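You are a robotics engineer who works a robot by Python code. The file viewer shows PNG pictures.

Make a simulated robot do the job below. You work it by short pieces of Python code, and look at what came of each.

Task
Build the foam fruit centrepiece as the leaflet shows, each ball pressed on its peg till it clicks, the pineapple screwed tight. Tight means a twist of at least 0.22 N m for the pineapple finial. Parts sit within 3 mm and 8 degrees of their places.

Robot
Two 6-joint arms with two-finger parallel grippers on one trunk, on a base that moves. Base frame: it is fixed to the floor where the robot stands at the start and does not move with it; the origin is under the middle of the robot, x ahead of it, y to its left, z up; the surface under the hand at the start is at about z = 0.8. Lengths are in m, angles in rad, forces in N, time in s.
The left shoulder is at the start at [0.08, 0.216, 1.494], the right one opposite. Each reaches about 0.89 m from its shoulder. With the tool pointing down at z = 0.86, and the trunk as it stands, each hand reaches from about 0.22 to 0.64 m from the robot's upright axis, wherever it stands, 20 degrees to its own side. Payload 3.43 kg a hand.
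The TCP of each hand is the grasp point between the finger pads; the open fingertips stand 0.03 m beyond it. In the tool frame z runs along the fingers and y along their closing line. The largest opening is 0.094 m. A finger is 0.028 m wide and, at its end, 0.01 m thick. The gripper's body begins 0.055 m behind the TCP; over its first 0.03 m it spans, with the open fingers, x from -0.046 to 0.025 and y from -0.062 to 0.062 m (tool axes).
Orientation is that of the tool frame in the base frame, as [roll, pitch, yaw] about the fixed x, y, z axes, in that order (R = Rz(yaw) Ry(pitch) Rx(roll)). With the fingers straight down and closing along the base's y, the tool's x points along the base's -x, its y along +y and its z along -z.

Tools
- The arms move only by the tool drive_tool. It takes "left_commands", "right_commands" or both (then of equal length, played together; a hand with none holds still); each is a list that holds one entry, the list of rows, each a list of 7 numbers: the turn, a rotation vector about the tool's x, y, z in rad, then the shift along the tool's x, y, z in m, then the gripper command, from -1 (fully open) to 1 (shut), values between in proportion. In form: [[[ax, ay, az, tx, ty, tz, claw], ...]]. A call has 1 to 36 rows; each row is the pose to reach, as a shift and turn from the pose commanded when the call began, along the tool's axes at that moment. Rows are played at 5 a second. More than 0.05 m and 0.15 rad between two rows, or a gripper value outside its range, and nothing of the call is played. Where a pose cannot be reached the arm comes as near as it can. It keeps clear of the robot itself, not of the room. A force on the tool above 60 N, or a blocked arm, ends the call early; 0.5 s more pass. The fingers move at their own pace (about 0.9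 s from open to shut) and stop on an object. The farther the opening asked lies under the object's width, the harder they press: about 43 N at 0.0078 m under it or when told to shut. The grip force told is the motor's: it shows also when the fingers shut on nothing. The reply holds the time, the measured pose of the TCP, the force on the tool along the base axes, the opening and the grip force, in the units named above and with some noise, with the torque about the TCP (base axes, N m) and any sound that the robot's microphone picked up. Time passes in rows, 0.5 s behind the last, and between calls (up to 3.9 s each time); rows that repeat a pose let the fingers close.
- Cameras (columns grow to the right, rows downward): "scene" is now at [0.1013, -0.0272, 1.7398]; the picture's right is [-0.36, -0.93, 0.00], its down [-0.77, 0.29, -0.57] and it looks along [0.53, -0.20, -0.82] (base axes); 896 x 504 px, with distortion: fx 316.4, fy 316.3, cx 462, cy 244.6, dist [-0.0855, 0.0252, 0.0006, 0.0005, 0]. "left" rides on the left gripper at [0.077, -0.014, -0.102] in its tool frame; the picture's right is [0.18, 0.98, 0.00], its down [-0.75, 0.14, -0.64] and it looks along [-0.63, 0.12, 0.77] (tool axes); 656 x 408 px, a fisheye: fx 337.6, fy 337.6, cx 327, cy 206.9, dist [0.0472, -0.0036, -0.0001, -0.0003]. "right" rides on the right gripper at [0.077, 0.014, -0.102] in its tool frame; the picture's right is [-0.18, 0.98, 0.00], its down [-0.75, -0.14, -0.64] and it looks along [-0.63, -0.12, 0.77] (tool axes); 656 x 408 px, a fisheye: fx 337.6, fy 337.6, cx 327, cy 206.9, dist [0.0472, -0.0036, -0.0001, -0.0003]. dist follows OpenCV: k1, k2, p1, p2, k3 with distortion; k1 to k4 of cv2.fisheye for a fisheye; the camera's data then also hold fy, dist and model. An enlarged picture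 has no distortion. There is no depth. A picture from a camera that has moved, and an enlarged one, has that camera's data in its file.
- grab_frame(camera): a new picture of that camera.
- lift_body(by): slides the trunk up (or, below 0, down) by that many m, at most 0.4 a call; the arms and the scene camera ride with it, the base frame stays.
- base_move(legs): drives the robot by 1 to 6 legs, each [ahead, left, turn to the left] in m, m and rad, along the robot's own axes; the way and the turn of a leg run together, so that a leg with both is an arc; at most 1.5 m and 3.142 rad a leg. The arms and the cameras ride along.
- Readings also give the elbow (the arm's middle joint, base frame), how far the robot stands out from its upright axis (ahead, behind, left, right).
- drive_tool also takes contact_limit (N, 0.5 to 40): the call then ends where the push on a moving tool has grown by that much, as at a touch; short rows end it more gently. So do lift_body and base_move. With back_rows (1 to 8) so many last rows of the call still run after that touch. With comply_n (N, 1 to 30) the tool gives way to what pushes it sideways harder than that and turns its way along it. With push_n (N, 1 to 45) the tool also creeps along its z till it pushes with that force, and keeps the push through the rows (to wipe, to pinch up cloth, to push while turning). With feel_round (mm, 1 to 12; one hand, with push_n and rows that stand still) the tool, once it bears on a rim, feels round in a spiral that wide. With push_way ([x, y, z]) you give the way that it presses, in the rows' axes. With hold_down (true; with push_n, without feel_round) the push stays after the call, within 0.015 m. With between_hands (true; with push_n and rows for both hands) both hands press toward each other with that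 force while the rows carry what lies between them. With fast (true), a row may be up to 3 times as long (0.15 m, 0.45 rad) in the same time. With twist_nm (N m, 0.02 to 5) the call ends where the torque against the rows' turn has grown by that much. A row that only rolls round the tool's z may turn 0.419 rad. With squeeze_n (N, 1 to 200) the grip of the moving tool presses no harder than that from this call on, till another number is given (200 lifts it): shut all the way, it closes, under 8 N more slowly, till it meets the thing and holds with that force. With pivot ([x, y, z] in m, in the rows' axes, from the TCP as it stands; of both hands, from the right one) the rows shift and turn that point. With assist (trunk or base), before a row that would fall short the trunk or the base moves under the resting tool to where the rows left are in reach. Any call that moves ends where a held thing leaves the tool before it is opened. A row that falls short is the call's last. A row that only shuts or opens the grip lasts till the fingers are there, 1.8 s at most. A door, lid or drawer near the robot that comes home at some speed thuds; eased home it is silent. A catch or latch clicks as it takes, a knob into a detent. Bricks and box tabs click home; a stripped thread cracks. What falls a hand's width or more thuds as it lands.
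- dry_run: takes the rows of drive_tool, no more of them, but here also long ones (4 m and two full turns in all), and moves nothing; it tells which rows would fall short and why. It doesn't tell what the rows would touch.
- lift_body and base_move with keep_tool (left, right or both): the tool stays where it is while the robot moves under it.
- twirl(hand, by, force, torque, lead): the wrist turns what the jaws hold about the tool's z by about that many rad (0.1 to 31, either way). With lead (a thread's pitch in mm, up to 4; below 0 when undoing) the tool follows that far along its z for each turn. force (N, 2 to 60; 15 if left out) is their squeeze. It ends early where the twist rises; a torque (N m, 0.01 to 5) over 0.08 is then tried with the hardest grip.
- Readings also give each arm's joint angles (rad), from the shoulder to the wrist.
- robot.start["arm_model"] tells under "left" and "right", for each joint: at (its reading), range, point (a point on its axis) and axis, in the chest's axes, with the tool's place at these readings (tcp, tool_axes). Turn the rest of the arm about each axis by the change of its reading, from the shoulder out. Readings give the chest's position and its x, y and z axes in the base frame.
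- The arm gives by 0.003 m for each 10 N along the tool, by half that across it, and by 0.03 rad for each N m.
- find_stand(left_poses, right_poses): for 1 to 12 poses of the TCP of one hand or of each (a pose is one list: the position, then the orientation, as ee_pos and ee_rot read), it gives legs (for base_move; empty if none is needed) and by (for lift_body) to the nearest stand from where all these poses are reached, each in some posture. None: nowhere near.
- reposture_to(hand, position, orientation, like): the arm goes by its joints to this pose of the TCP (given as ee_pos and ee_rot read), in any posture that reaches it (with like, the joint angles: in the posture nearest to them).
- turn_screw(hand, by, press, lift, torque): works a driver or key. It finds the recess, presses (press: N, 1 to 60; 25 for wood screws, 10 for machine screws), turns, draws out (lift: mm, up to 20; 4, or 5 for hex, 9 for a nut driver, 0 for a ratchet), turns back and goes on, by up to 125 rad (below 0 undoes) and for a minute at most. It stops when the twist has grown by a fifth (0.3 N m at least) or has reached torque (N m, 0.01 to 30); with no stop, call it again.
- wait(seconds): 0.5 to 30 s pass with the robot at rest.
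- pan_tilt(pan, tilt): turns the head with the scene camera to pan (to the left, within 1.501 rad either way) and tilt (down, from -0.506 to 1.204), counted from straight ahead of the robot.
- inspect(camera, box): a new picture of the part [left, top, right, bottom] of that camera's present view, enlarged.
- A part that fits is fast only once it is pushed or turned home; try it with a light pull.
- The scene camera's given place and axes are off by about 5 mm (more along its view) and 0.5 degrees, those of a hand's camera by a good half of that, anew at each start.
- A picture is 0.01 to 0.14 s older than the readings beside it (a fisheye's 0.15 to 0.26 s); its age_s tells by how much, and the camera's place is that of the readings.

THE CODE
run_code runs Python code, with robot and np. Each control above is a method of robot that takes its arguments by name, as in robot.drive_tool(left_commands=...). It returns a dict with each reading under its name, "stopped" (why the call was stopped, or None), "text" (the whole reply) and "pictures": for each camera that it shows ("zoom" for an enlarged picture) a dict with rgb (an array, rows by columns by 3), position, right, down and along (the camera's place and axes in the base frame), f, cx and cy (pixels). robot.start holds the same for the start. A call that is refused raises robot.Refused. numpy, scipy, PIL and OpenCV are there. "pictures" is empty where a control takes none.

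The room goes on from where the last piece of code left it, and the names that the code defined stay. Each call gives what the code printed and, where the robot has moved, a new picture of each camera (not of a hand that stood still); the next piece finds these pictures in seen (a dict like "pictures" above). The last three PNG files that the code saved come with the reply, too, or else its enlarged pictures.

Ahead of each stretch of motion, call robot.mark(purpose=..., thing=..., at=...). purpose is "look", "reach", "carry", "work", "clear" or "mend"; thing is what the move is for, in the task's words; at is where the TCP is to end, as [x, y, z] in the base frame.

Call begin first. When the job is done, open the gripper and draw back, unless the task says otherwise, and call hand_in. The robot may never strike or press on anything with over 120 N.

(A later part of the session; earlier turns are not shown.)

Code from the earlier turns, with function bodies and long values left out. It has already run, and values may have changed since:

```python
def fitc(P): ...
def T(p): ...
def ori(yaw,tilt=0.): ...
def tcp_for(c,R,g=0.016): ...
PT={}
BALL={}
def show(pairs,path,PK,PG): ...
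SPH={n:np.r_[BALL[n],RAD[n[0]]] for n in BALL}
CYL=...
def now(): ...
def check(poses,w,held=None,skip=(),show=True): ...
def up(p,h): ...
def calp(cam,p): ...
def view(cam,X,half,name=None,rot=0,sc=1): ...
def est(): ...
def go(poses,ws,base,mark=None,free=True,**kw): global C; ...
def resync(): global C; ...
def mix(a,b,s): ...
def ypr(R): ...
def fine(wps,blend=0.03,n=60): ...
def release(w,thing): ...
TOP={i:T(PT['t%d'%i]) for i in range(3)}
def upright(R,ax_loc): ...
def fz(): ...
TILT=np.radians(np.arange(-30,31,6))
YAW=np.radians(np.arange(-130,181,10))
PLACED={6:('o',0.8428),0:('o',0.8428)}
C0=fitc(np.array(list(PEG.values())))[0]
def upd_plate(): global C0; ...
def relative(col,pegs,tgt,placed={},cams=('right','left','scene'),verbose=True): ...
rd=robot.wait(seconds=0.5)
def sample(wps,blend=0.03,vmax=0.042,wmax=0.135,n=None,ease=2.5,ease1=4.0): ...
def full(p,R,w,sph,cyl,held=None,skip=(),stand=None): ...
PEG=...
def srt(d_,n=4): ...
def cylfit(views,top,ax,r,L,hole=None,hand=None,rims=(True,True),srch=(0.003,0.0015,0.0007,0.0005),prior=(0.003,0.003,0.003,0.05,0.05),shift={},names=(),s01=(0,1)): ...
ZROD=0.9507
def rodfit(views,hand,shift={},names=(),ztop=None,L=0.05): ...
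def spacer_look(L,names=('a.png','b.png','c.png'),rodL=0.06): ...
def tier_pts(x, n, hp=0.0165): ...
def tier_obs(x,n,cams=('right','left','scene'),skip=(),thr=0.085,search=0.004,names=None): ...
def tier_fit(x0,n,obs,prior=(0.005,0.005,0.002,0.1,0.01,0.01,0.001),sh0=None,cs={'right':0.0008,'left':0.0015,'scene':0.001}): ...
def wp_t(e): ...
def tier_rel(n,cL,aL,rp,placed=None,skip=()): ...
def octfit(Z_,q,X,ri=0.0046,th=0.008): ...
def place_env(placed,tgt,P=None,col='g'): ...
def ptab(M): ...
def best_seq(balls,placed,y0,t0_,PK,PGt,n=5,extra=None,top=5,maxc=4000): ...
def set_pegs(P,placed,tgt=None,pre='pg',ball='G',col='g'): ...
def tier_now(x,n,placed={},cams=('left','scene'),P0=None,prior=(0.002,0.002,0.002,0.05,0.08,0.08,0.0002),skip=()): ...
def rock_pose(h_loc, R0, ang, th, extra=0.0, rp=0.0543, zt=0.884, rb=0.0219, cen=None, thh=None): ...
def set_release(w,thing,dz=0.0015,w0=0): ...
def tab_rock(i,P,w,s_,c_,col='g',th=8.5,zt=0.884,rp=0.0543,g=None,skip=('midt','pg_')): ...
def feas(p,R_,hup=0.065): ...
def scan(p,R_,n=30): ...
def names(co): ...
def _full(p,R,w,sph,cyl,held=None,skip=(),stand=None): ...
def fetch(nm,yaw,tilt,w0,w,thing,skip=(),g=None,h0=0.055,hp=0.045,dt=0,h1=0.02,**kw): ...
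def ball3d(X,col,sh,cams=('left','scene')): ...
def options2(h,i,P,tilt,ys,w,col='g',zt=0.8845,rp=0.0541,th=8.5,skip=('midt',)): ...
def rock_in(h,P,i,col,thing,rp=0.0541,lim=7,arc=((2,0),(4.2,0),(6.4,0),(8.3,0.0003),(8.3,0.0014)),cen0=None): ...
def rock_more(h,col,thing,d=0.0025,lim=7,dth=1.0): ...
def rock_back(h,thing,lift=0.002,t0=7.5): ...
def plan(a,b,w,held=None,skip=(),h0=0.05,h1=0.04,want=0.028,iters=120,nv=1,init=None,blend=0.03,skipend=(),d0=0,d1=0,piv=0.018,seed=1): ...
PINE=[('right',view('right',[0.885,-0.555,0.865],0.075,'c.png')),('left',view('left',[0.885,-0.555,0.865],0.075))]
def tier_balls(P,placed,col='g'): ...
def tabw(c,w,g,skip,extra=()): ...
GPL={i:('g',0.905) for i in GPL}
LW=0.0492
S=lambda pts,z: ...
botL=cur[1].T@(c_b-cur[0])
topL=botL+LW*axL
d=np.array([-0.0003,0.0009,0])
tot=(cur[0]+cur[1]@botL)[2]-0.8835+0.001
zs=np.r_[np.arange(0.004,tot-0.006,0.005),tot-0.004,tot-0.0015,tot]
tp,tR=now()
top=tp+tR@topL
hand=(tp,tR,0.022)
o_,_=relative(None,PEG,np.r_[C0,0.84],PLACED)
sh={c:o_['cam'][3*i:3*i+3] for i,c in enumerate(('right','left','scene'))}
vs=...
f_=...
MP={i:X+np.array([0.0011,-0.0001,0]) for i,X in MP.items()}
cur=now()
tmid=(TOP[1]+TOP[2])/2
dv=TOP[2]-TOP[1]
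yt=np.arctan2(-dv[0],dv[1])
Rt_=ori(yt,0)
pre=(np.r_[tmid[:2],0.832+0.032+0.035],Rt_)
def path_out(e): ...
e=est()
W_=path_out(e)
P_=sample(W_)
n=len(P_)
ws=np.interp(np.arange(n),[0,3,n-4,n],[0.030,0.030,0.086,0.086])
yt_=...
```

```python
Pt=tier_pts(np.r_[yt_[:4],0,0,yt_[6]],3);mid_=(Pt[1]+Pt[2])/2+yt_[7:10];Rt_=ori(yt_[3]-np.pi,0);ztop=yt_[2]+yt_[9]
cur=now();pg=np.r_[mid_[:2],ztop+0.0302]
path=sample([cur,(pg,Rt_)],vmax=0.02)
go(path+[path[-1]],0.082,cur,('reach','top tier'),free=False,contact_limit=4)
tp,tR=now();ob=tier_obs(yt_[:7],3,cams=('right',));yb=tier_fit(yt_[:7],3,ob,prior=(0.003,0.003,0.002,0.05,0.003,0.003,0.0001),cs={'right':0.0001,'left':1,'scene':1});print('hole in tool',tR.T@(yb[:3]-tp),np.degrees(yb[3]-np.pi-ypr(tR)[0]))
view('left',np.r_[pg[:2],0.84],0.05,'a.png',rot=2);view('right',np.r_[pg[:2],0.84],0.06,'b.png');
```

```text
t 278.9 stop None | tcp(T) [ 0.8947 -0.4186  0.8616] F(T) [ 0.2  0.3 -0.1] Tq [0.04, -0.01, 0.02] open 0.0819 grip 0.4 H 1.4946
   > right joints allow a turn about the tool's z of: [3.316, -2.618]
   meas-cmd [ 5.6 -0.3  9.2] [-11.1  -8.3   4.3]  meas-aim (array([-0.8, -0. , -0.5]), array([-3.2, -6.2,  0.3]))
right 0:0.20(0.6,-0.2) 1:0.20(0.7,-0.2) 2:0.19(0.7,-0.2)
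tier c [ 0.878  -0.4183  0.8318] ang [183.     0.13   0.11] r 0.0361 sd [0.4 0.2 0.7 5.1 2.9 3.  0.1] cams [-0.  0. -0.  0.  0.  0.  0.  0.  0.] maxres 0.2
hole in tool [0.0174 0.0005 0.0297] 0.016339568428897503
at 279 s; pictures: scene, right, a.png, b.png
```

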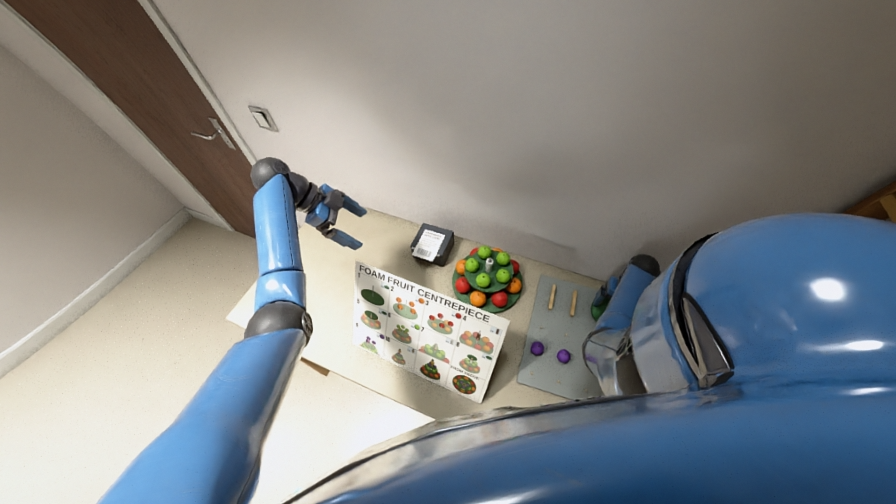

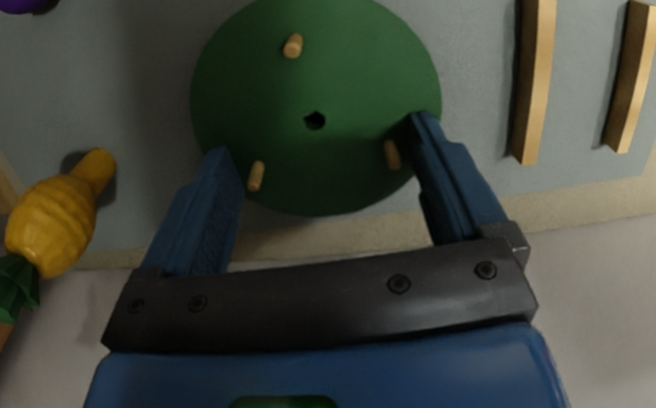

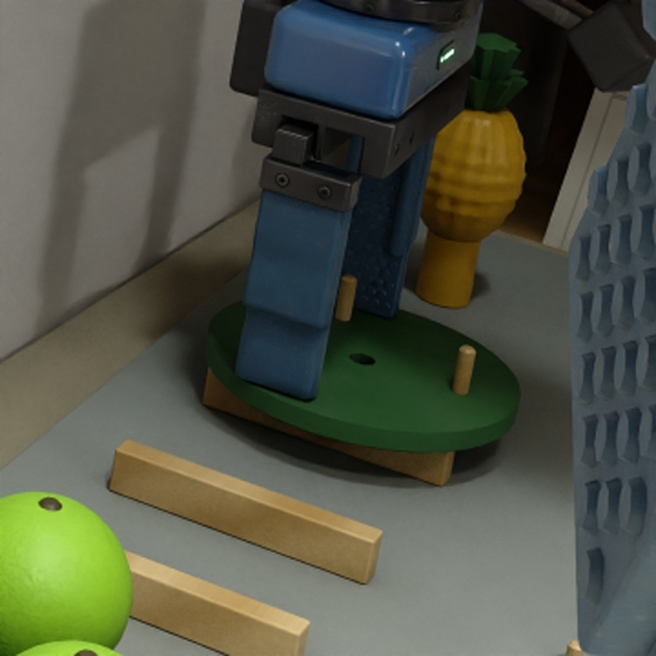

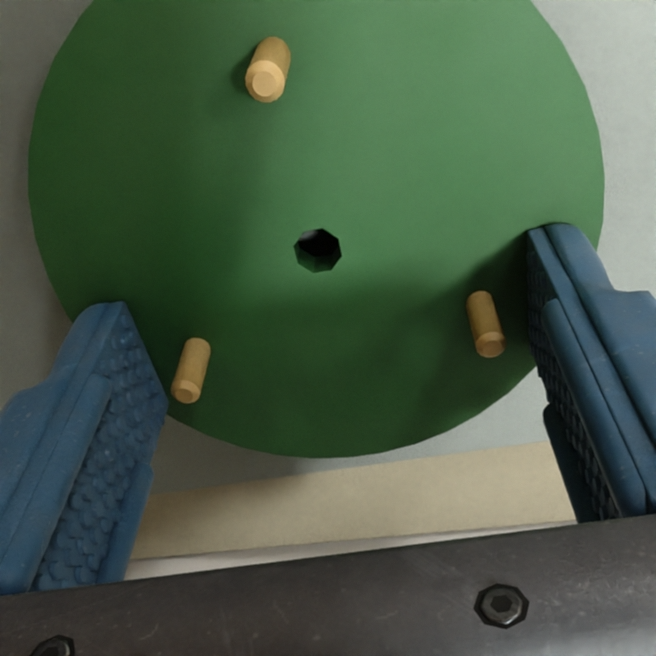

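```python
cur=now()
go([cur]*2,0,cur,('reach','top tier'),free=False,squeeze_n=40)
tp,tR=now();ob=tier_obs(yb[:7],3,cams=('right',));yb=tier_fit(yb[:7],3,ob,prior=(0.003,0.003,0.002,0.05,0.003,0.003,0.0001),cs={'right':0.0001,'left':1,'scene':1})
cL=tR.T@(yb[:3]-tp);aL=yb[3]-np.pi-ypr(tR)[0];nL=tR.T@np.array([0,0,1.]);print('hole in tool',cL,np.degrees(aL),nL)
assert 0.064<rd['right_opening']<0.070
PA=np.arctan2(*(PEG[0][:2]-C0)[::-1]);Rp=upright(ori(PA-aL,0),nL)
tg=(np.r_[C0,ZROD+0.007+0.005]-Rp@cL,Rp)
heldT=[np.r_[cL+[0.052*np.cos(a),0.052*np.sin(a),0.004],0.005] for a in np.arange(0,6.28,0.25)]
for n_ in('top','topp'): CYL.pop(n_,None)
CYL['bars2']=[0.878,-0.419,0.05,0.80,0.824]
def wp_t(e): return [e,(e[0]+[0,0.004,0.05],e[1]),(np.array([0.88,-0.15,1.015]),mix(e,tg,0.7)[1]),(up(tg[0],0.02),Rp),tg]
e=est();W_=wp_t(e);c_=check(fine(W_)[3:],0.068,held=heldT);print(srt(full(up(tg[0],-0.022),Rp,0.082,SPH,CYL)))
if c_>0.016:
    P_=sample(W_,blend=0.04,vmax=0.038);go(P_+[P_[-1]]*2,0,e,('carry','top tier'))
    y2,rod,o_=tier_rel(3,cL,aL,0.0361,skip=[('left',2),('scene',2)])
    view('left',y2[:3]-[0,0,0.02],0.07,'a.png',rot=2);Z_=view('right',y2[:3],0.008,'b.png',sc=1.5)
```

```text
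t 280.4 stop None | tcp(T) [ 0.8946 -0.4188  0.8618] F(T) [-0.1 -0.3  1.2] Tq [0.02, -0.04, 0.0] open 0.0667 grip 43.0 H 1.4946
   > right joints allow a turn about the tool's z of: [3.316, -2.618]
   meas-cmd [ 3.9 -1.8 10.9] [-11.6  -6.8   3.3]  meas-aim (array([-1.6, -1.6,  1.7]), array([-0.4,  1.5, -1. ]))
right 0:0.17(-2.6,-1.4) 1:0.15(-2.6,-0.5) 2:0.15(-1.9,-0.7)
tier c [ 0.8762 -0.4204  0.8328] ang [183.09   0.13   0.1 ] r 0.0361 sd [0.4 0.2 0.7 5.1 2.9 3.  0.1] cams [-0. -0.  0.  0.  0.  0.  0.  0.  0.] maxres 0.7
hole in tool [ 0.0175 -0.      0.0305] 0.1703238456274167 [-0.0045 -0.0039 -1.    ]
clear (0.032, 'b:bars2') []
[(0.031, 'leaf'), (0.041, 'f:white'), (0.045, 'f:G3'), (0.046, 'f:G2')]
t 284.1 stop None | tcp(T) [ 0.8738 -0.0223  0.9973] F(T) [-0.4 -0.4  0.1] Tq [0.0, -0.04, 0.04] open 0.0667 grip 43.0 H 1.4946
   > right joints allow a turn about the tool's z of: [2.269, -3.491]
   meas-cmd [-0.3  0.4  6.4] [ -8.7 -11.6   1.8]  meas-aim (array([-0.5, -0.8,  4.3]), array([ 0.2, -6.8, -1.6]))
right:B2 left:B2,B4,B5,B3,B1 scene:B2,B4,B5,B3 | plate [-1.1  0.6] 0.19 cams [-0.2  0.1 -0.  -0.6  1.8 -0.9  0.3 -0.8  0.3] maxres 1.2
right 0:0.19(-0.1,-0.3) 1:0.15(-0.1,0.1) 2:0.15(0.0,0.1)
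left 0:0.13(1.4,-1.6) 1:0.09(1.7,-0.5)
scene 0:0.14(0.6,-0.5) -1:0.01(-5.2,5.1)
tier c [ 0.8556 -0.0217  0.9672] ang [178.39  -0.18  -0.68] r 0.0361 sd [ 0.5  0.4  0.6  5.2 11.4 12.1  0.2] cams [-0.5 -0.2 -0.1 -0.2  2.  -0.8  0.3 -0.6  0.3] maxres 0.8
hole - rod [ 1.5 -1.3 16.5] in tool [ 0.0172 -0.0001  0.0304]
at 284 s; pictures: scene, right, a.png, b.png
```

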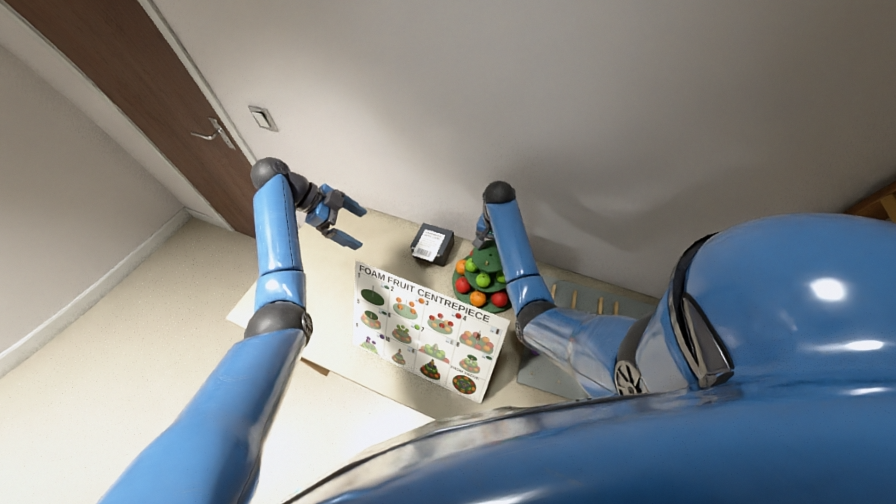

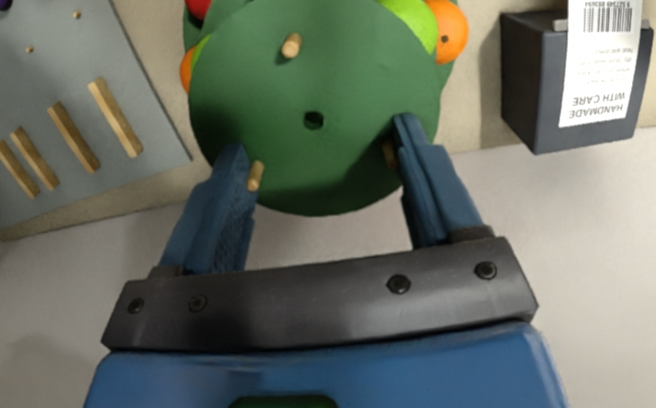

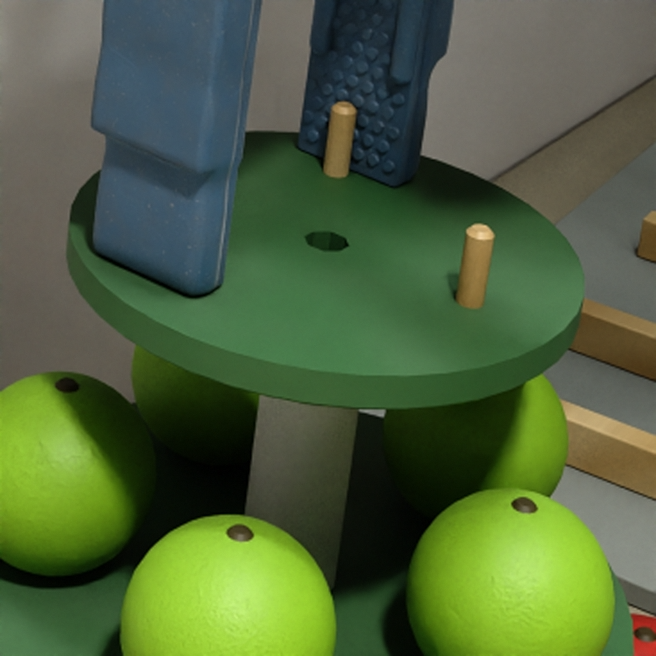

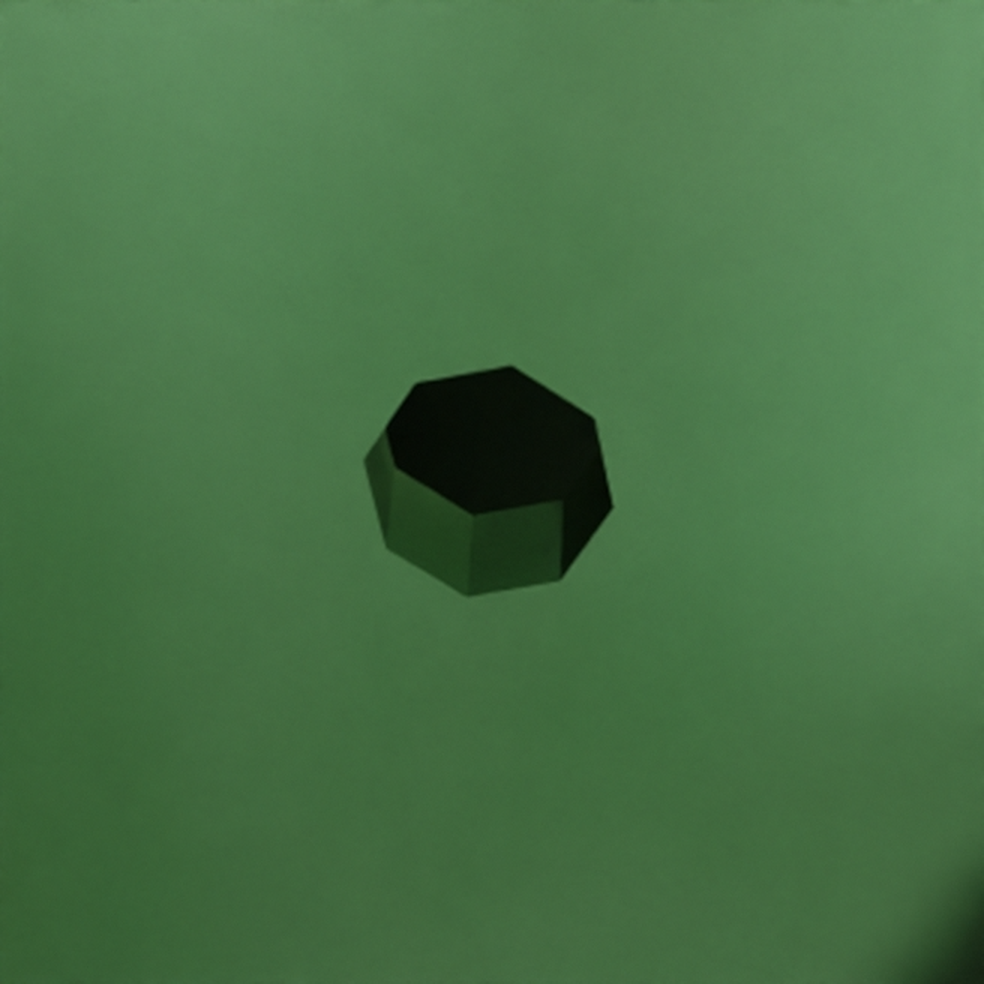

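```python
cur=now();hc=cur[0]+cur[1]@cL;R1=upright(cur[1],nL);tgt=hc+[-0.0012,0.001,-0.007]
path=[(hc*(1-s)+tgt*s+[0,0,0.007*(s-z)]-R1@cL,R1) for s,z in((0.7,0.3),(1,0.75),(1,1),(1,1),(1,1))]
go(path,0,cur,('carry','top tier'),free=False,contact_limit=4)
y2,rod,o_=tier_rel(3,cL,aL,0.0361,skip=[('left',2),('scene',2)])
Z_=view('right',y2[:3],0.008,'b.png',sc=1.5)
```

```text
t 285.3 stop None | tcp(T) [ 0.8737 -0.0208  0.9897] F(T) [ 0.5  0.7 -0.5] Tq [0.01, -0.01, -0.02] open 0.0667 grip 43.3 H 1.4946
   > right joints allow a turn about the tool's z of: [2.269, -3.491]
   meas-cmd [1.6 0.9 5.9] [-12.5  -9.3   2.8]  meas-aim (array([ 1.9,  0.6, -0.5]), array([-3.9,  2.3,  1. ]))
right:B2 left:B2,B4,B5,B3,B1 scene:B2,B4,B5,B3 | plate [-0.5  0.5] 0.16 cams [ 0.3  0.1  0.1 -1.1  1.5 -1.  -0.1 -0.7  0.1] maxres 1.0
right 0:0.19(0.2,0.4) 1:0.15(0.2,0.6) 2:0.14(0.1,0.4)
left 0:0.13(-0.0,-0.2) 1:0.09(0.3,-0.0)
scene 0:0.13(0.6,-0.9) -1:0.01(-5.3,2.7)
tier c [ 0.8551 -0.0204  0.9604] ang [178.42  -0.36   0.44] r 0.036 sd [ 0.5  0.4  0.6  5.2 11.3 12.1  0.2] cams [ 0.   0.1 -0.1 -0.9  1.5 -0.7  0.  -0.7  0.2] maxres 0.6
hole - rod [ 0.5 -0.   9.7] in tool [ 0.0178 -0.0001  0.0296]
at 285 s; pictures: scene, right, b.png
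```

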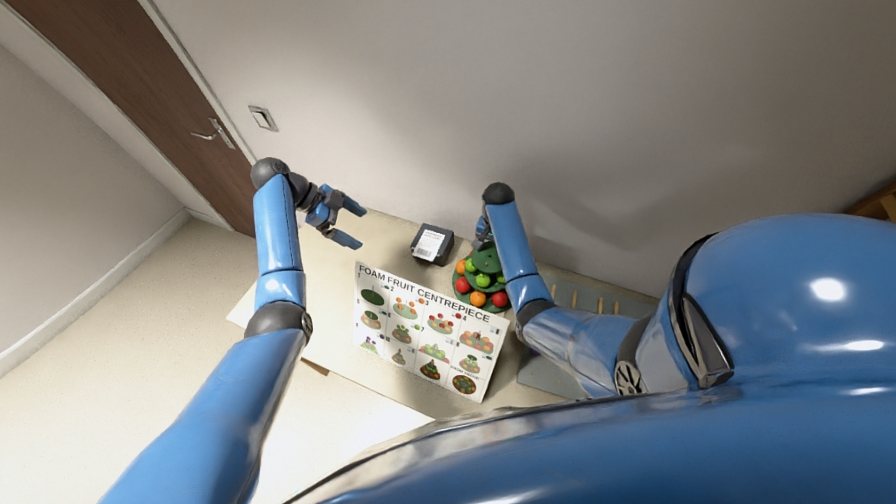

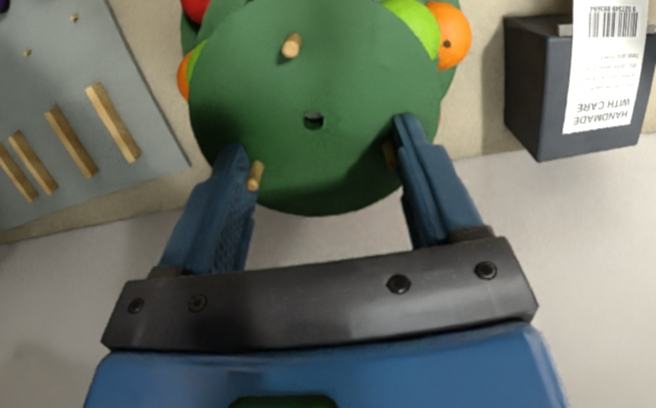

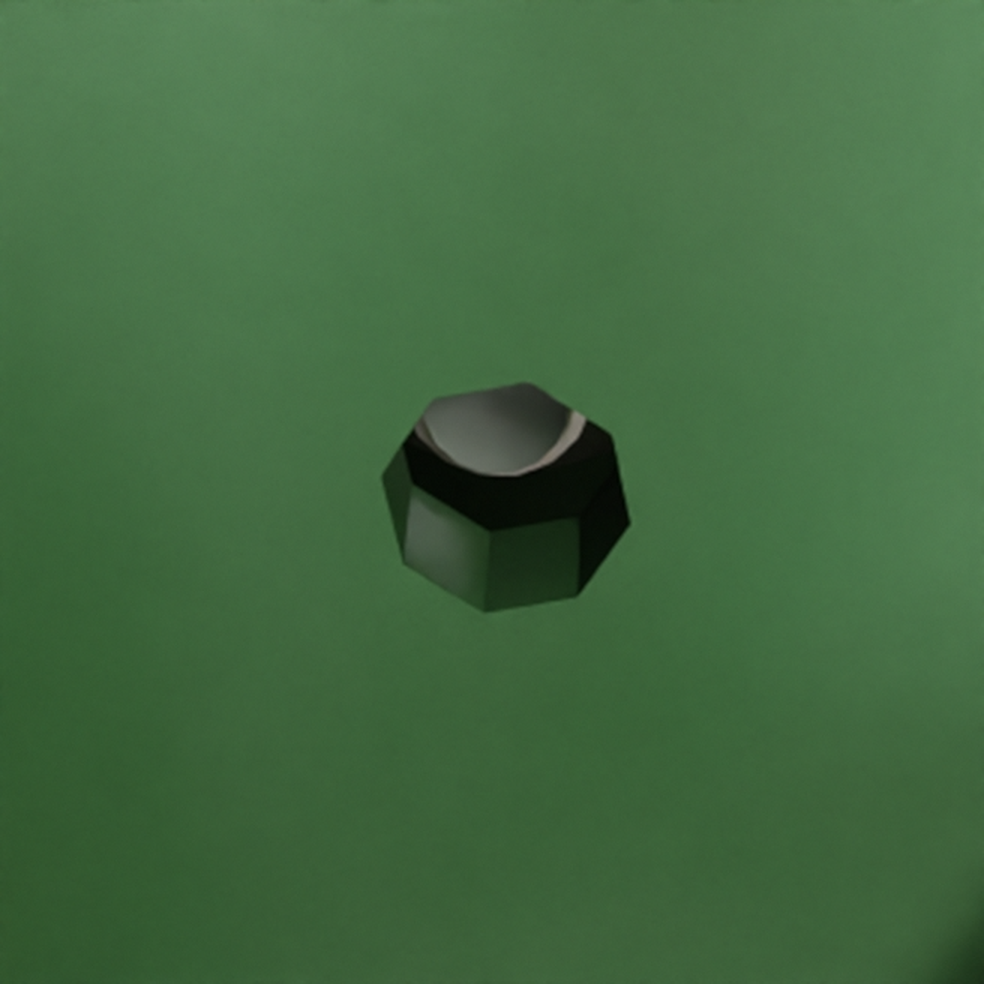

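```python
q=calp('right',Z_);zt_=y2[2]+y2[9]
tv=S([(526,381),(612,435),(631,523),(577,596),(486,612),(404,562),(382,475),(434,398)],zt_);c_t=tv.mean(0)
rim=S([(427,416),(438,443),(460,464),(490,474),(520,472),(550,455),(572,411)],ZROD+y2[9]);c_,r_=fitc(rim)[:2];print(c_t,c_,r_)
dd=c_-c_t[:2];print('rod - hole',dd*1000);d=np.r_[0.6*dd+0.4*np.array([-0.0005,0]),0];assert np.linalg.norm(d)<0.002
cur=now();tot=y2[2]-0.9414+0.0008
go([(cur[0]+d+[0,0,-z],cur[1]) for z in(0.001,0.004,0.008,0.012,tot-0.004,tot-0.0015,tot)],0,cur,('carry','top tier'),free=False,contact_limit=5)
tp,tR=now();print('hole',tp+tR@cL,'F',T(rd['right_force']),np.degrees(ypr(tR)))
view('right',tp+tR@cL,0.03,'a.png');view('left',tp+tR@cL-[0,0,0.01],0.07,'b.png',rot=2);
```

```text
[ 0.8551 -0.0202  0.9603] [ 0.8555 -0.021 ] 0.003014954864135582
rod - hole [ 0.4052 -0.7878]
t 286.9 stop stopped in row 6 (right hand): the force on the tool changed by as much as was asked; the commanded pose now lies on the row's line, as far along as the tool got | tcp(T) [ 0.8727 -0.0208  0.9794] F(T) [-0.7 -0.8 -0.6] Tq [-0.01, 0.0, 0.02] open 0.0667 grip 43.1 H 1.4946
   > right joints allow a turn about the tool's z of: [2.269, -3.491]
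   > stopped in row 6 (right hand): the force on the tool changed by as much as was asked; the commanded pose now lies on the row's line, as far along as the tool got
hole [ 0.8559 -0.0215  0.9486] F [-0.6749 -0.8213 -0.6   ] [-1.7019  0.1924]
at 287 s; pictures: scene, right, a.png, b.png
```

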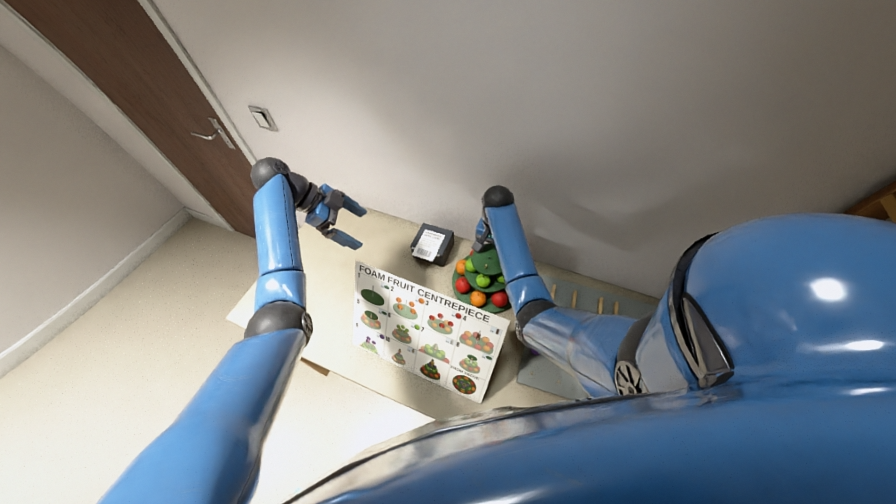

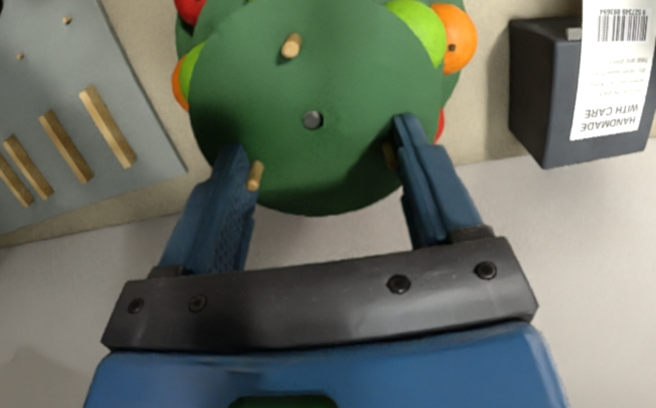

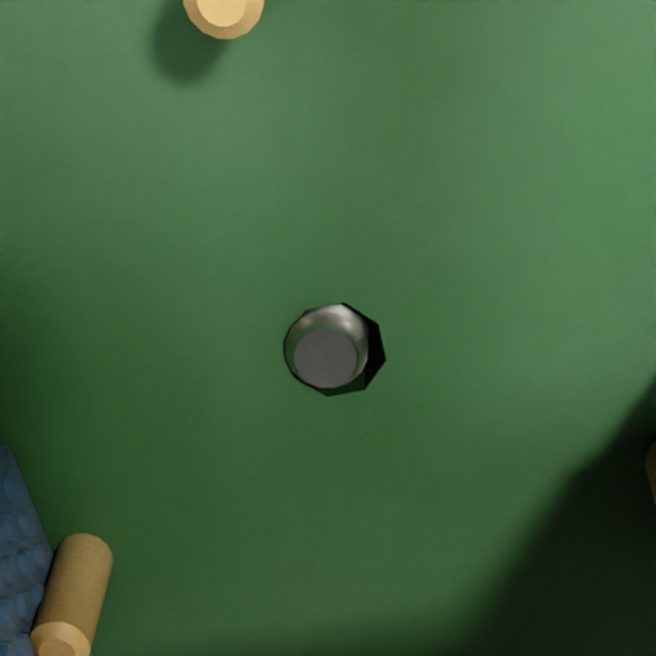

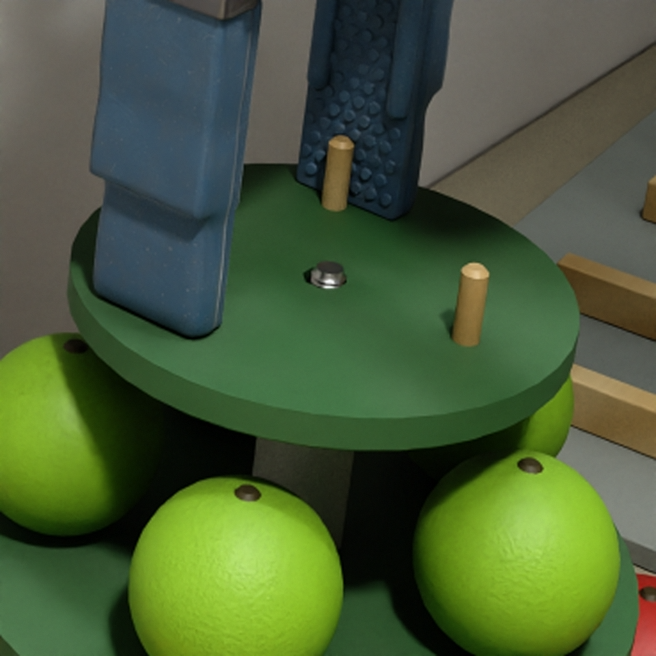

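```python
cur=now();d=np.array([-0.0002,-0.0008,0]);tot=0.0486+0.9-0.9414+0.0006
go([(cur[0]+d+[0,0,-z],cur[1]) for z in(0.0,0.002,0.0045,tot-0.001,tot)],0,cur,('carry','top tier'),free=False,contact_limit=5)
tp,tR=now();print('hole',tp+tR@cL,'F',T(rd['right_force']),np.degrees(ypr(tR)))
view('right',tp+tR@cL,0.03,'a.png');view('left',tp+tR@cL-[0,0,0.01],0.07,'b.png',rot=2);
```

```text
t 288.1 stop None | tcp(T) [ 0.8728 -0.0207  0.9727] F(T) [-0.3 -0.1  1.2] Tq [-0.01, 0.07, 0.0] open 0.0667 grip 43.4 H 1.4947
   > right joints allow a turn about the tool's z of: [2.269, -3.491]
   meas-cmd [ 2.9  0.4 -4.1] [-14.5 -10.    3.3]  meas-aim (array([0.7, 0.7, 0.8]), array([0.1, 0.2, 0.3]))
hole [ 0.8564 -0.0216  0.9416] F [-0.2796 -0.1477  1.2   ] [-1.6845  0.1781]
at 288 s; pictures: scene, right, a.png, b.png
```

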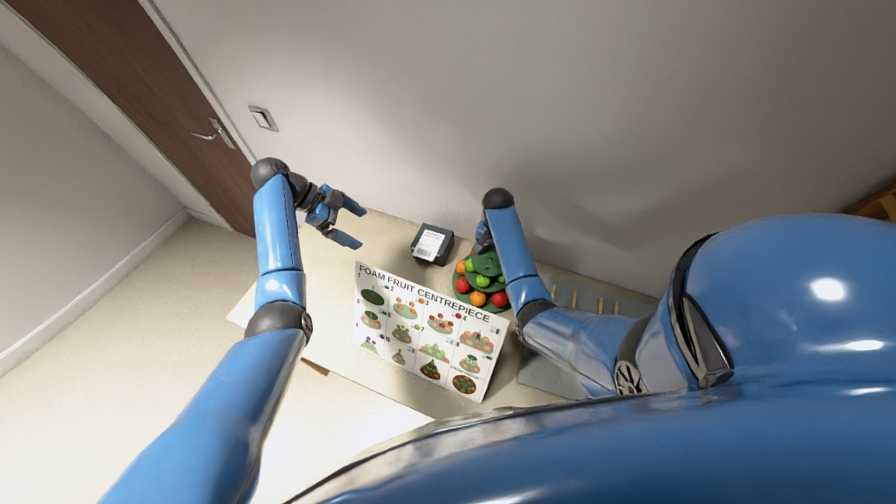

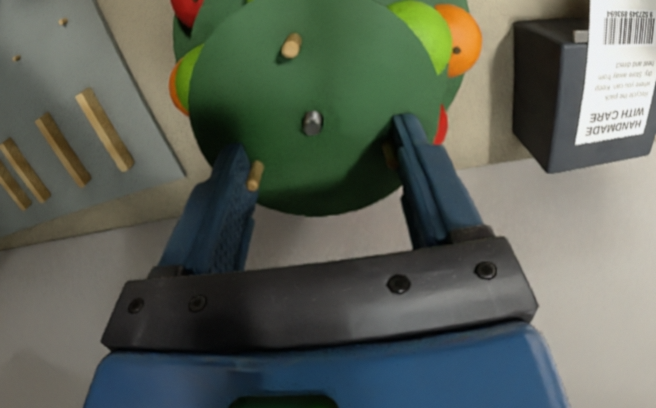

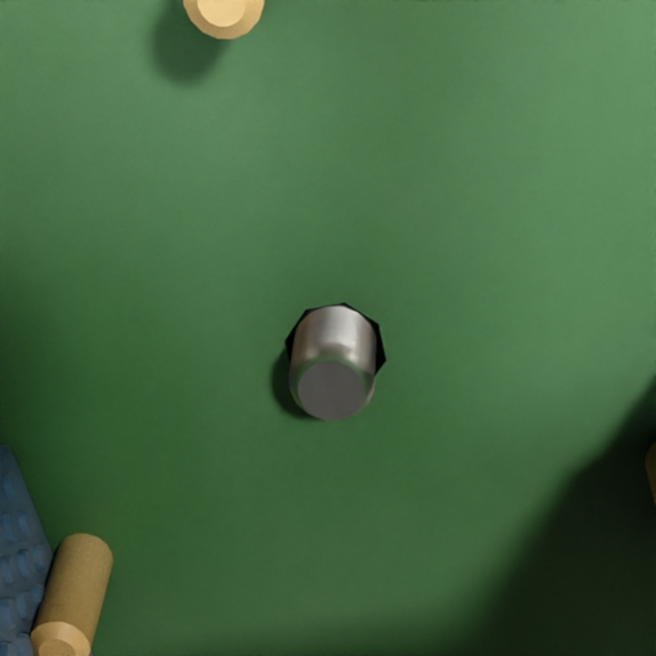

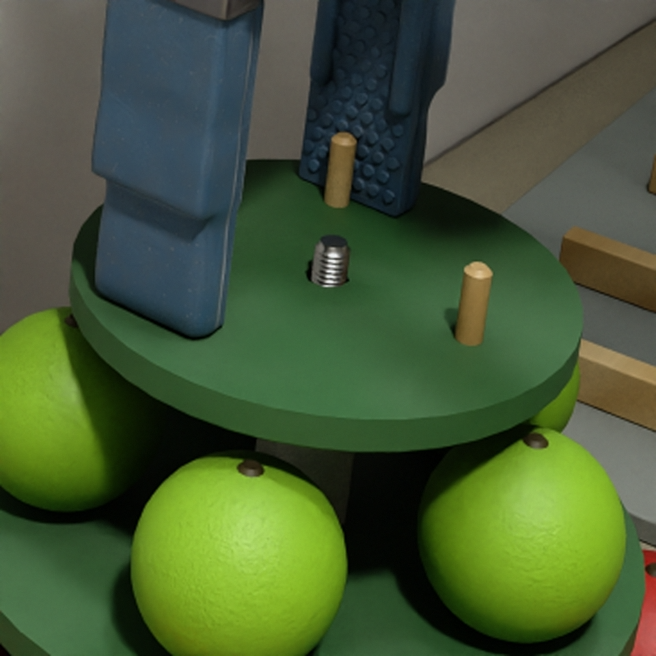

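```python
release(0.082,'top tier')
y3,rod,o_=tier_rel(3,cL,aL,0.0361,skip=[('left',2),('scene',2)])
ZT2=0.9414;TP=tier_pts(np.r_[y3[:2],ZT2,y3[3],0,0,0.0361],3);C0=np.array(C0)
CYL['topt']=[y3[0],y3[1],0.056,ZT2-0.007,ZT2]
def tab_rock2(i,P,w,s_,c_,g=0.020,th=10.5):
    M=np.zeros((len(TILT),len(YAW)));cen=np.mean([X[:2] for X in P.values()],0);ang=np.arctan2(*(P[i][:2]-cen)[::-1]);loc=np.array([0,0,g]);K=dict(rp=0.0361,zt=ZT2,rb=0.0189,cen=cen)
    for a,t in enumerate(TILT):
        for b,y in enumerate(YAW):
            R_=ori(y,t);p0=rock_pose(loc,R_,ang,0,**K);p1=rock_pose(loc,R_,ang,np.radians(th),0.002,**K)
            d0=full(*p0,w,s_,c_,skip=('topt',));d1=full(*p1,0.038,s_,c_,skip=('topt',)+tuple(k for k in s_ if k[0]=='P'));d2=full(up(p0[0],0.05),p0[1],w,s_,c_)
            M[a,b]=min(min(d0.values()),min(d1.values()),min(d2.values()))-max(0,abs(t)-np.radians(18))*0.03
    return M
PGp={}
for i in range(3):
    for a in(0,1):
        for b in(0,1):
            s_=dict(SPH)
            for j,f in(((i-1)%3,a),((i+1)%3,b)):
                if f: s_['P%d'%j]=np.r_[TP[j][:2],ZT2+0.0187,0.0189]
            PGp[i,a,b]=tab_rock2(i,TP,0.047,s_,CYL)
PKp={n_:tabw(BALL[n_],0.056,0.020,(n_,),(0.05,)) for n_ in('p1','p2','p3')}
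rs=best_seq(list(PKp),[],0,0,PKp,PGp,n=3,top=5)
for c,pairs,path in rs: print(round(c,2));show(pairs,path,PKp,PGp)
for i in range(3): print(i);ptab(PGp[i,1,1][1:-1])
```

```text
meas-cmd [ 3.2  0.7 -4.4] [-13.  -10.1   3.2]  meas-aim (array([ 0.3,  0.3, -0.3]), array([ 1.5, -0.1, -0.1]))
released 0.0816 [ 0.  -0.9  3.1] None
right:B2 left:B2,B4,B5,B3,B1 scene:B2,B4,B5,B3 | plate [-0.2  0.2] 0.12 cams [ 0.6 -0.2  0.1 -1.4  1.7 -1.1 -0.4 -0.5 -0. ] maxres 1.1
right 0:0.19(-0.2,0.4) 1:0.18(-0.3,0.9) 2:0.16(-0.1,0.6)
left 0:0.14(-0.6,-0.8) 1:0.11(-0.2,-0.5)
scene 0:0.13(0.0,-0.2) -1:0.01(-5.6,5.8)
tier c [ 0.8557 -0.0211  0.9424] ang [178.54  -0.35   0.18] r 0.0361 sd [ 0.5  0.4  0.6  4.8 10.9 10.7  0.2] cams [ 0.4 -0.3 -0.  -1.2  1.7 -0.9 -0.4 -0.3  0. ] maxres 0.4
hole - rod [ 0.8 -0.3 -8.3] in tool [ 0.018  -0.0002  0.0294]
2.25
('p1', (0, 0, 0), -12, -10, -40) 0.03 0.021
('p2', (1, 1, 0), -18, -30, -60) 0.028 0.032
('p3', (2, 1, 1), 0, -110, -110) 0.034 0.029
2.28
('p2', (0, 0, 0), -18, -30, -50) 0.028 0.019
('p3', (1, 1, 0), 0, -70, -70) 0.032 0.03
('p1', (2, 1, 1), 6, -110, -110) 0.029 0.03
2.3
('p3', (0, 0, 0), -12, -10, -40) 0.03 0.021
('p2', (1, 1, 0), -18, -30, -60) 0.028 0.032
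('p1', (2, 1, 1), 6, -110, -110) 0.029 0.03
2.35
('p1', (0, 0, 0), -12, -10, -40) 0.03 0.021
('p3', (1, 1, 0), -6, -40, -40) 0.036 0.028
('p2', (2, 1, 1), -18, -30, -110) 0.028 0.028
2.47
('p3', (2, 0, 0), 0, 0, 40) 0.052 0.028
('p1', (0, 1, 0), -12, -10, -40) 0.03 0.021
('p2', (1, 1, 1), -18, -30, -60) 0.028 0.032
0
    -130-120-110-100 -90 -80 -70 -60 -50 -40 -30 -20 -10   0  10  20  30  40  50  60  70  80  90 100 110 120 130 140 150 160 170 180
 -30  13  12  10   7   8   5   7  12  15  12   .   .   .   .   .   .   .   .   .   .   .   .   .   .   7  10   9   8   9   8   9   9
 -24  15  14  14  10  10  10   9  15  19  17   8   .   .   .   .   .   .   .   .   .   .   .   .   5  14  14  15  15  15  15  15  16
 -18  14  12  12  10   9  11   7  14  18  21  14   8   .   .   .   .   .   .   .   .   .   .   6  11  12  12  15  16  16  16  17  17
 -12  14  11  11  11   9  12   8  12  17  18  18  18  15  13  11   9   9   9   9  10   8  13   9  12  11  11  15  16  17  17  17  17
  -6  13  10   9  12   9  13   9  11  16  16  16  16  16  16  16  16  16  16  15  10   9  12   9  13   9  11  16  16  16  16  16  16
   0   9  10   8  13   9  12  11  11  15  16  17  17  17  17  17  17  17  17  14  11  11  11   9  12   8  12  17  18  18  18  15  13
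   6   .   .   .   .   6  11  12  12  15  16  16  16  17  17  18  18  18  17  14  12  12  10   9  11   7  14  18  21  14   8   .   .
  12   .   .   .   .   .   5  14  14  15  15  15  15  15  16  16  17  17  17  15  14  14  10  10  10   9  15  19  17   8   .   .   .
  18   .   .   .   .   .   .   7  10   9   8   9   8   9   9  10  10  10  11  13  12  10   7   8   5   7  12  15  12   .   .   .   .
1
    -130-120-110-100 -90 -80 -70 -60 -50 -40 -30 -20 -10   0  10  20  30  40  50  60  70  80  90 100 110 120 130 140 150 160 170 180
 -30  12  13  14  16  20  25  27  23  10   .   .   .   .   .   .   .   .   .   .   .   .   .   7  17  23  16  14  11  11  10  12  12
 -24  14  14  16  19  23  28  31  32  26  18  11   6   .   .   .   .   .   .   .   .   .   9  15  24  25  21  19  18  17  18  19  14
 -18  12  12  16  19  23  28  32  34  31  27  22  17  13   9   7   6   5   6   7  10  13  17  22  27  26  24  23  23  22  22  18  12
 -12  11  11  16  19  24  28  31  33  30  28  23  19  15  11  11  11   9  13   8  12  18  21  25  27  29  28  28  27  25  21  17  11
  -6   9  11  17  20  25  27  30  33  30  27  24  20  16  10   9  12   9  13   9  11  17  20  25  27  30  33  30  27  24  20  16  10
   0   8  12  18  21  25  27  29  28  28  27  25  21  17  11   8  13   9  12  11  11  16  19  24  28  31  33  30  28  23  15   8   .
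   6   7  10  13  17  22  27  26  24  23  23  22  22  18  12   7  12   9  11  12  12  16  19  23  28  32  34  31  27  15   5   .   .
  12   .   .   .   9  15  24  25  21  19  18  17  18  19  14   8  11  10  10  14  14  16  19  23  28  31  32  26  18   7   .   .   .
  18   .   .   .   .   7  17  23  16  14  11  11  10  12  12   6   7   8   7  12  13  14  16  20  25  27  23  10   .   .   .   .   .
2
    -130-120-110-100 -90 -80 -70 -60 -50 -40 -30 -20 -10   0  10  20  30  40  50  60  70  80  90 100 110 120 130 140 150 160 170 180
 -30  18  21  25  19  14  16  15  11   5   .   .   .   .   .   .   .   .   .   .   .   .   .   .   .  13  13  10   7   9   5   8  11
 -24  22  24  28  25  19  20  19  13   7  12   7   .   .   .   .   .   .   .   .   .   .   .   5  18  15  14  14  10  11   9  10  16
 -18  24  25  27  26  22  21  18  11   7  13   9  12  12  12  16  13   9   8  10  14  20  26  22  17  15  12  12  10  11  10   8  14
 -12  28  29  29  26  24  20  16  10   8  12   9  13  11  11  16  20  24  29  31  33  30  27  22  18  15  11  11  11  10  11   8  13
  -6  25  32  29  27  23  19  15   9   9  11   9  13   9  12  17  21  25  28  31  32  29  27  23  19  15   9   9  11   9  13   9  12
   0  21  33  30  27  22  18  15  11  11  11  10  11   8  13  18  22  25  27  28  29  29  26  24  20  16  10   8  12   9  12   5   .
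   6  10  14  20  26  22  17  15  12  12  10  11  10   8  14  19  21  22  23  24  25  27  26  22  21  18  11   7  13   9   .   .   .
  12   .   .   .   .   5  18  15  14  14  10  11   9  10  16  16  17  18  20  22  24  28  25  19  20  19  13   7  12   .   .   .   .
  18   .   .   .   .   .   .  13  13  10   7   9   5   8  11  10  10  12  14  18  21  25  19  14  16  15  11   5   .   .   .   .   .
at 289 s; pictures: scene, right, 4764_zoom.png, 4767_zoom.png, 4769_zoom.png
```

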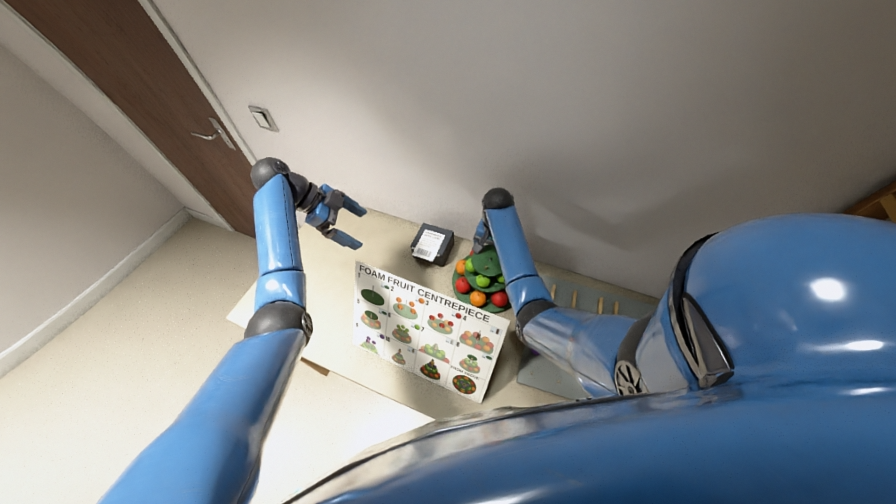

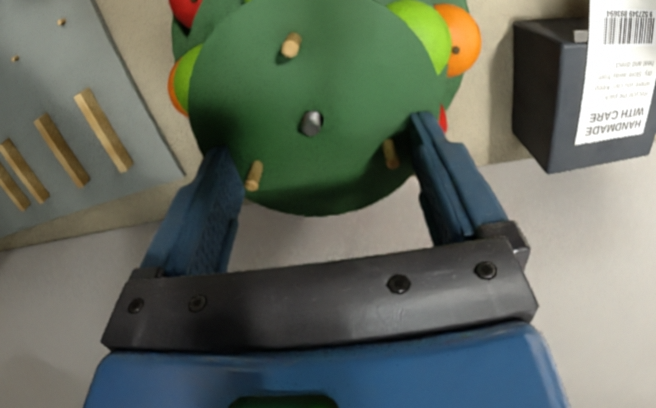

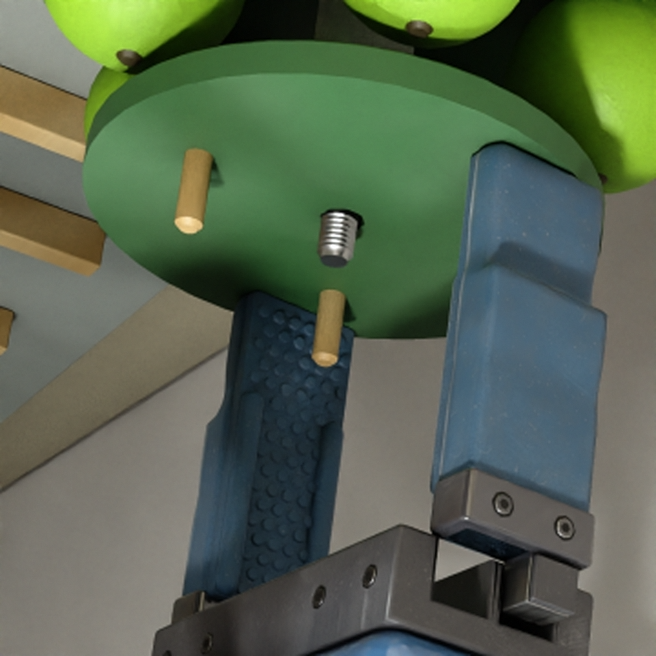

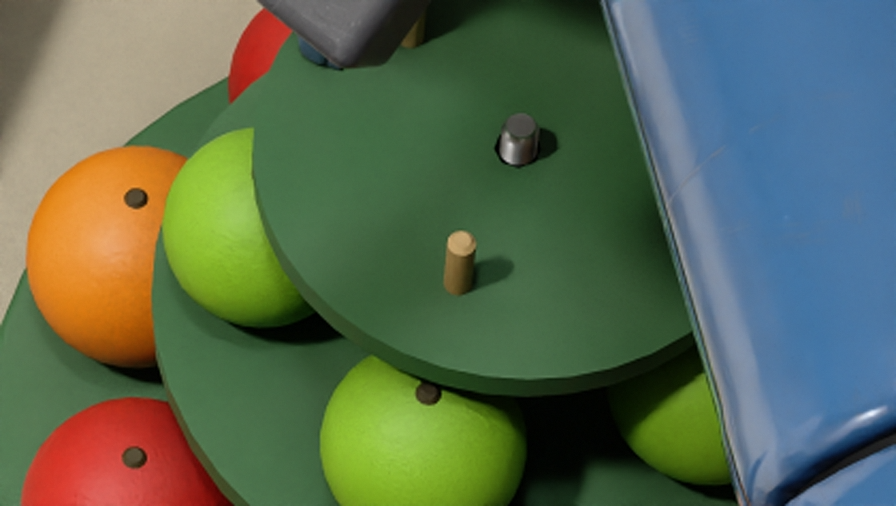

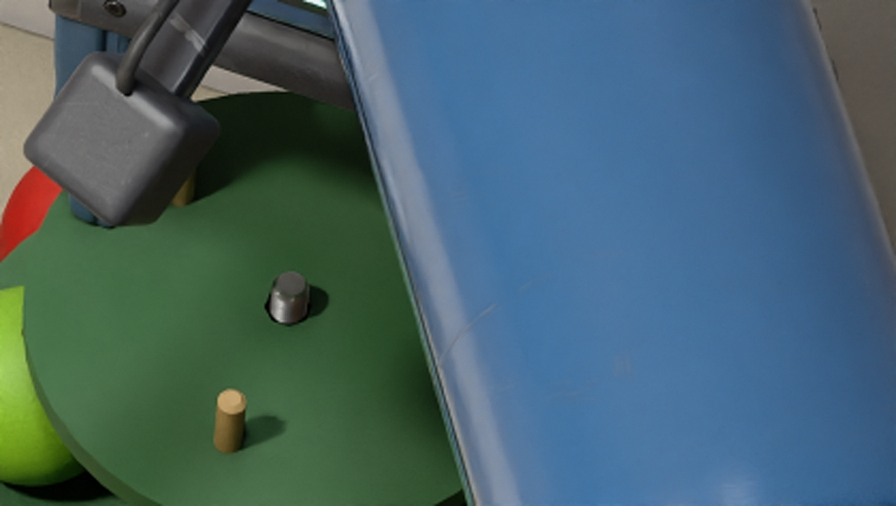

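```python
ZT2=0.9418;TP=tier_pts(np.r_[y3[:2],ZT2,y3[3],0,0,0.0361],3);PPL={};set_pegs(TP,PPL,pre='tp',ball='P',col='p')
K=dict(rp=0.0361,zt=ZT2,rb=0.0189,cen=y3[:2]);lc=np.array([0,0,0.020]);ang=y3[3]
for t in(-14,-17,-20):
  for y in(-40,-30,-20):
    R_=ori(np.radians(y),np.radians(t));p0=rock_pose(lc,R_,ang,0,**K)
    print(t,y,srt(full(*p0,0.047,SPH,CYL,skip=('tp0','topt')))[:2],srt(full(*rock_pose(lc,R_,ang,np.radians(10.5),0.002,**K),0.038,SPH,CYL,skip=('tp0','topt')))[:2],srt(full(up(p0[0],0.03),R_,0.047,SPH,CYL))[:1],srt(full(tcp_for(BALL['p1'],R_,0.02),R_,0.056,SPH,CYL,skip=('p1',)))[:2])
```

```text
-14 -40 [(0.023, 'f:rod'), (0.024, 'f:white')] [(0.022, 'f:white'), (0.024, 'leaf')] [(0.035, 'leaf')] [(0.026, 'self'), (0.055, 'f:p2')]
-14 -30 [(0.026, 'f:rod'), (0.026, 'f:white')] [(0.022, 'leaf'), (0.024, 'f:white')] [(0.028, 'q6')] [(0.031, 'self'), (0.045, 'f:p2')]
-14 -20 [(0.029, 'f:white'), (0.031, 'f:rod')] [(0.021, 'leaf'), (0.027, 'f:white')] [(0.021, 'q6')] [(0.036, 'self'), (0.041, 'f:p2')]
-17 -40 [(0.022, 'f:rod'), (0.024, 'f:white')] [(0.022, 'f:white'), (0.024, 'f:rod')] [(0.034, 'q6')] [(0.03, 'self'), (0.053, 'f:p2')]
-17 -30 [(0.026, 'f:rod'), (0.026, 'f:white')] [(0.024, 'f:white'), (0.024, 'leaf')] [(0.025, 'q6')] [(0.036, 'self'), (0.044, 'f:p2')]
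-17 -20 [(0.029, 'f:white'), (0.03, 'f:rod')] [(0.023, 'leaf'), (0.027, 'f:white')] [(0.017, 'q6')] [(0.04, 'f:p2'), (0.041, 'self')]
-20 -40 [(0.022, 'f:rod'), (0.024, 'f:white')] [(0.022, 'f:white'), (0.024, 'f:rod')] [(0.033, 'q6')] [(0.035, 'self'), (0.052, 'f:p2')]
-20 -30 [(0.026, 'f:rod'), (0.026, 'f:white')] [(0.024, 'f:white'), (0.026, 'leaf')] [(0.022, 'q6')] [(0.042, 'self'), (0.043, 'f:p2')]
-20 -20 [(0.03, 'f:rod'), (0.03, 'f:white')] [(0.026, 'leaf'), (0.027, 'f:white')] [(0.013, 'q6')] [(0.039, 'f:p2'), (0.048, 'self')]
at 289 s; pictures: none, as the robot has not moved
```

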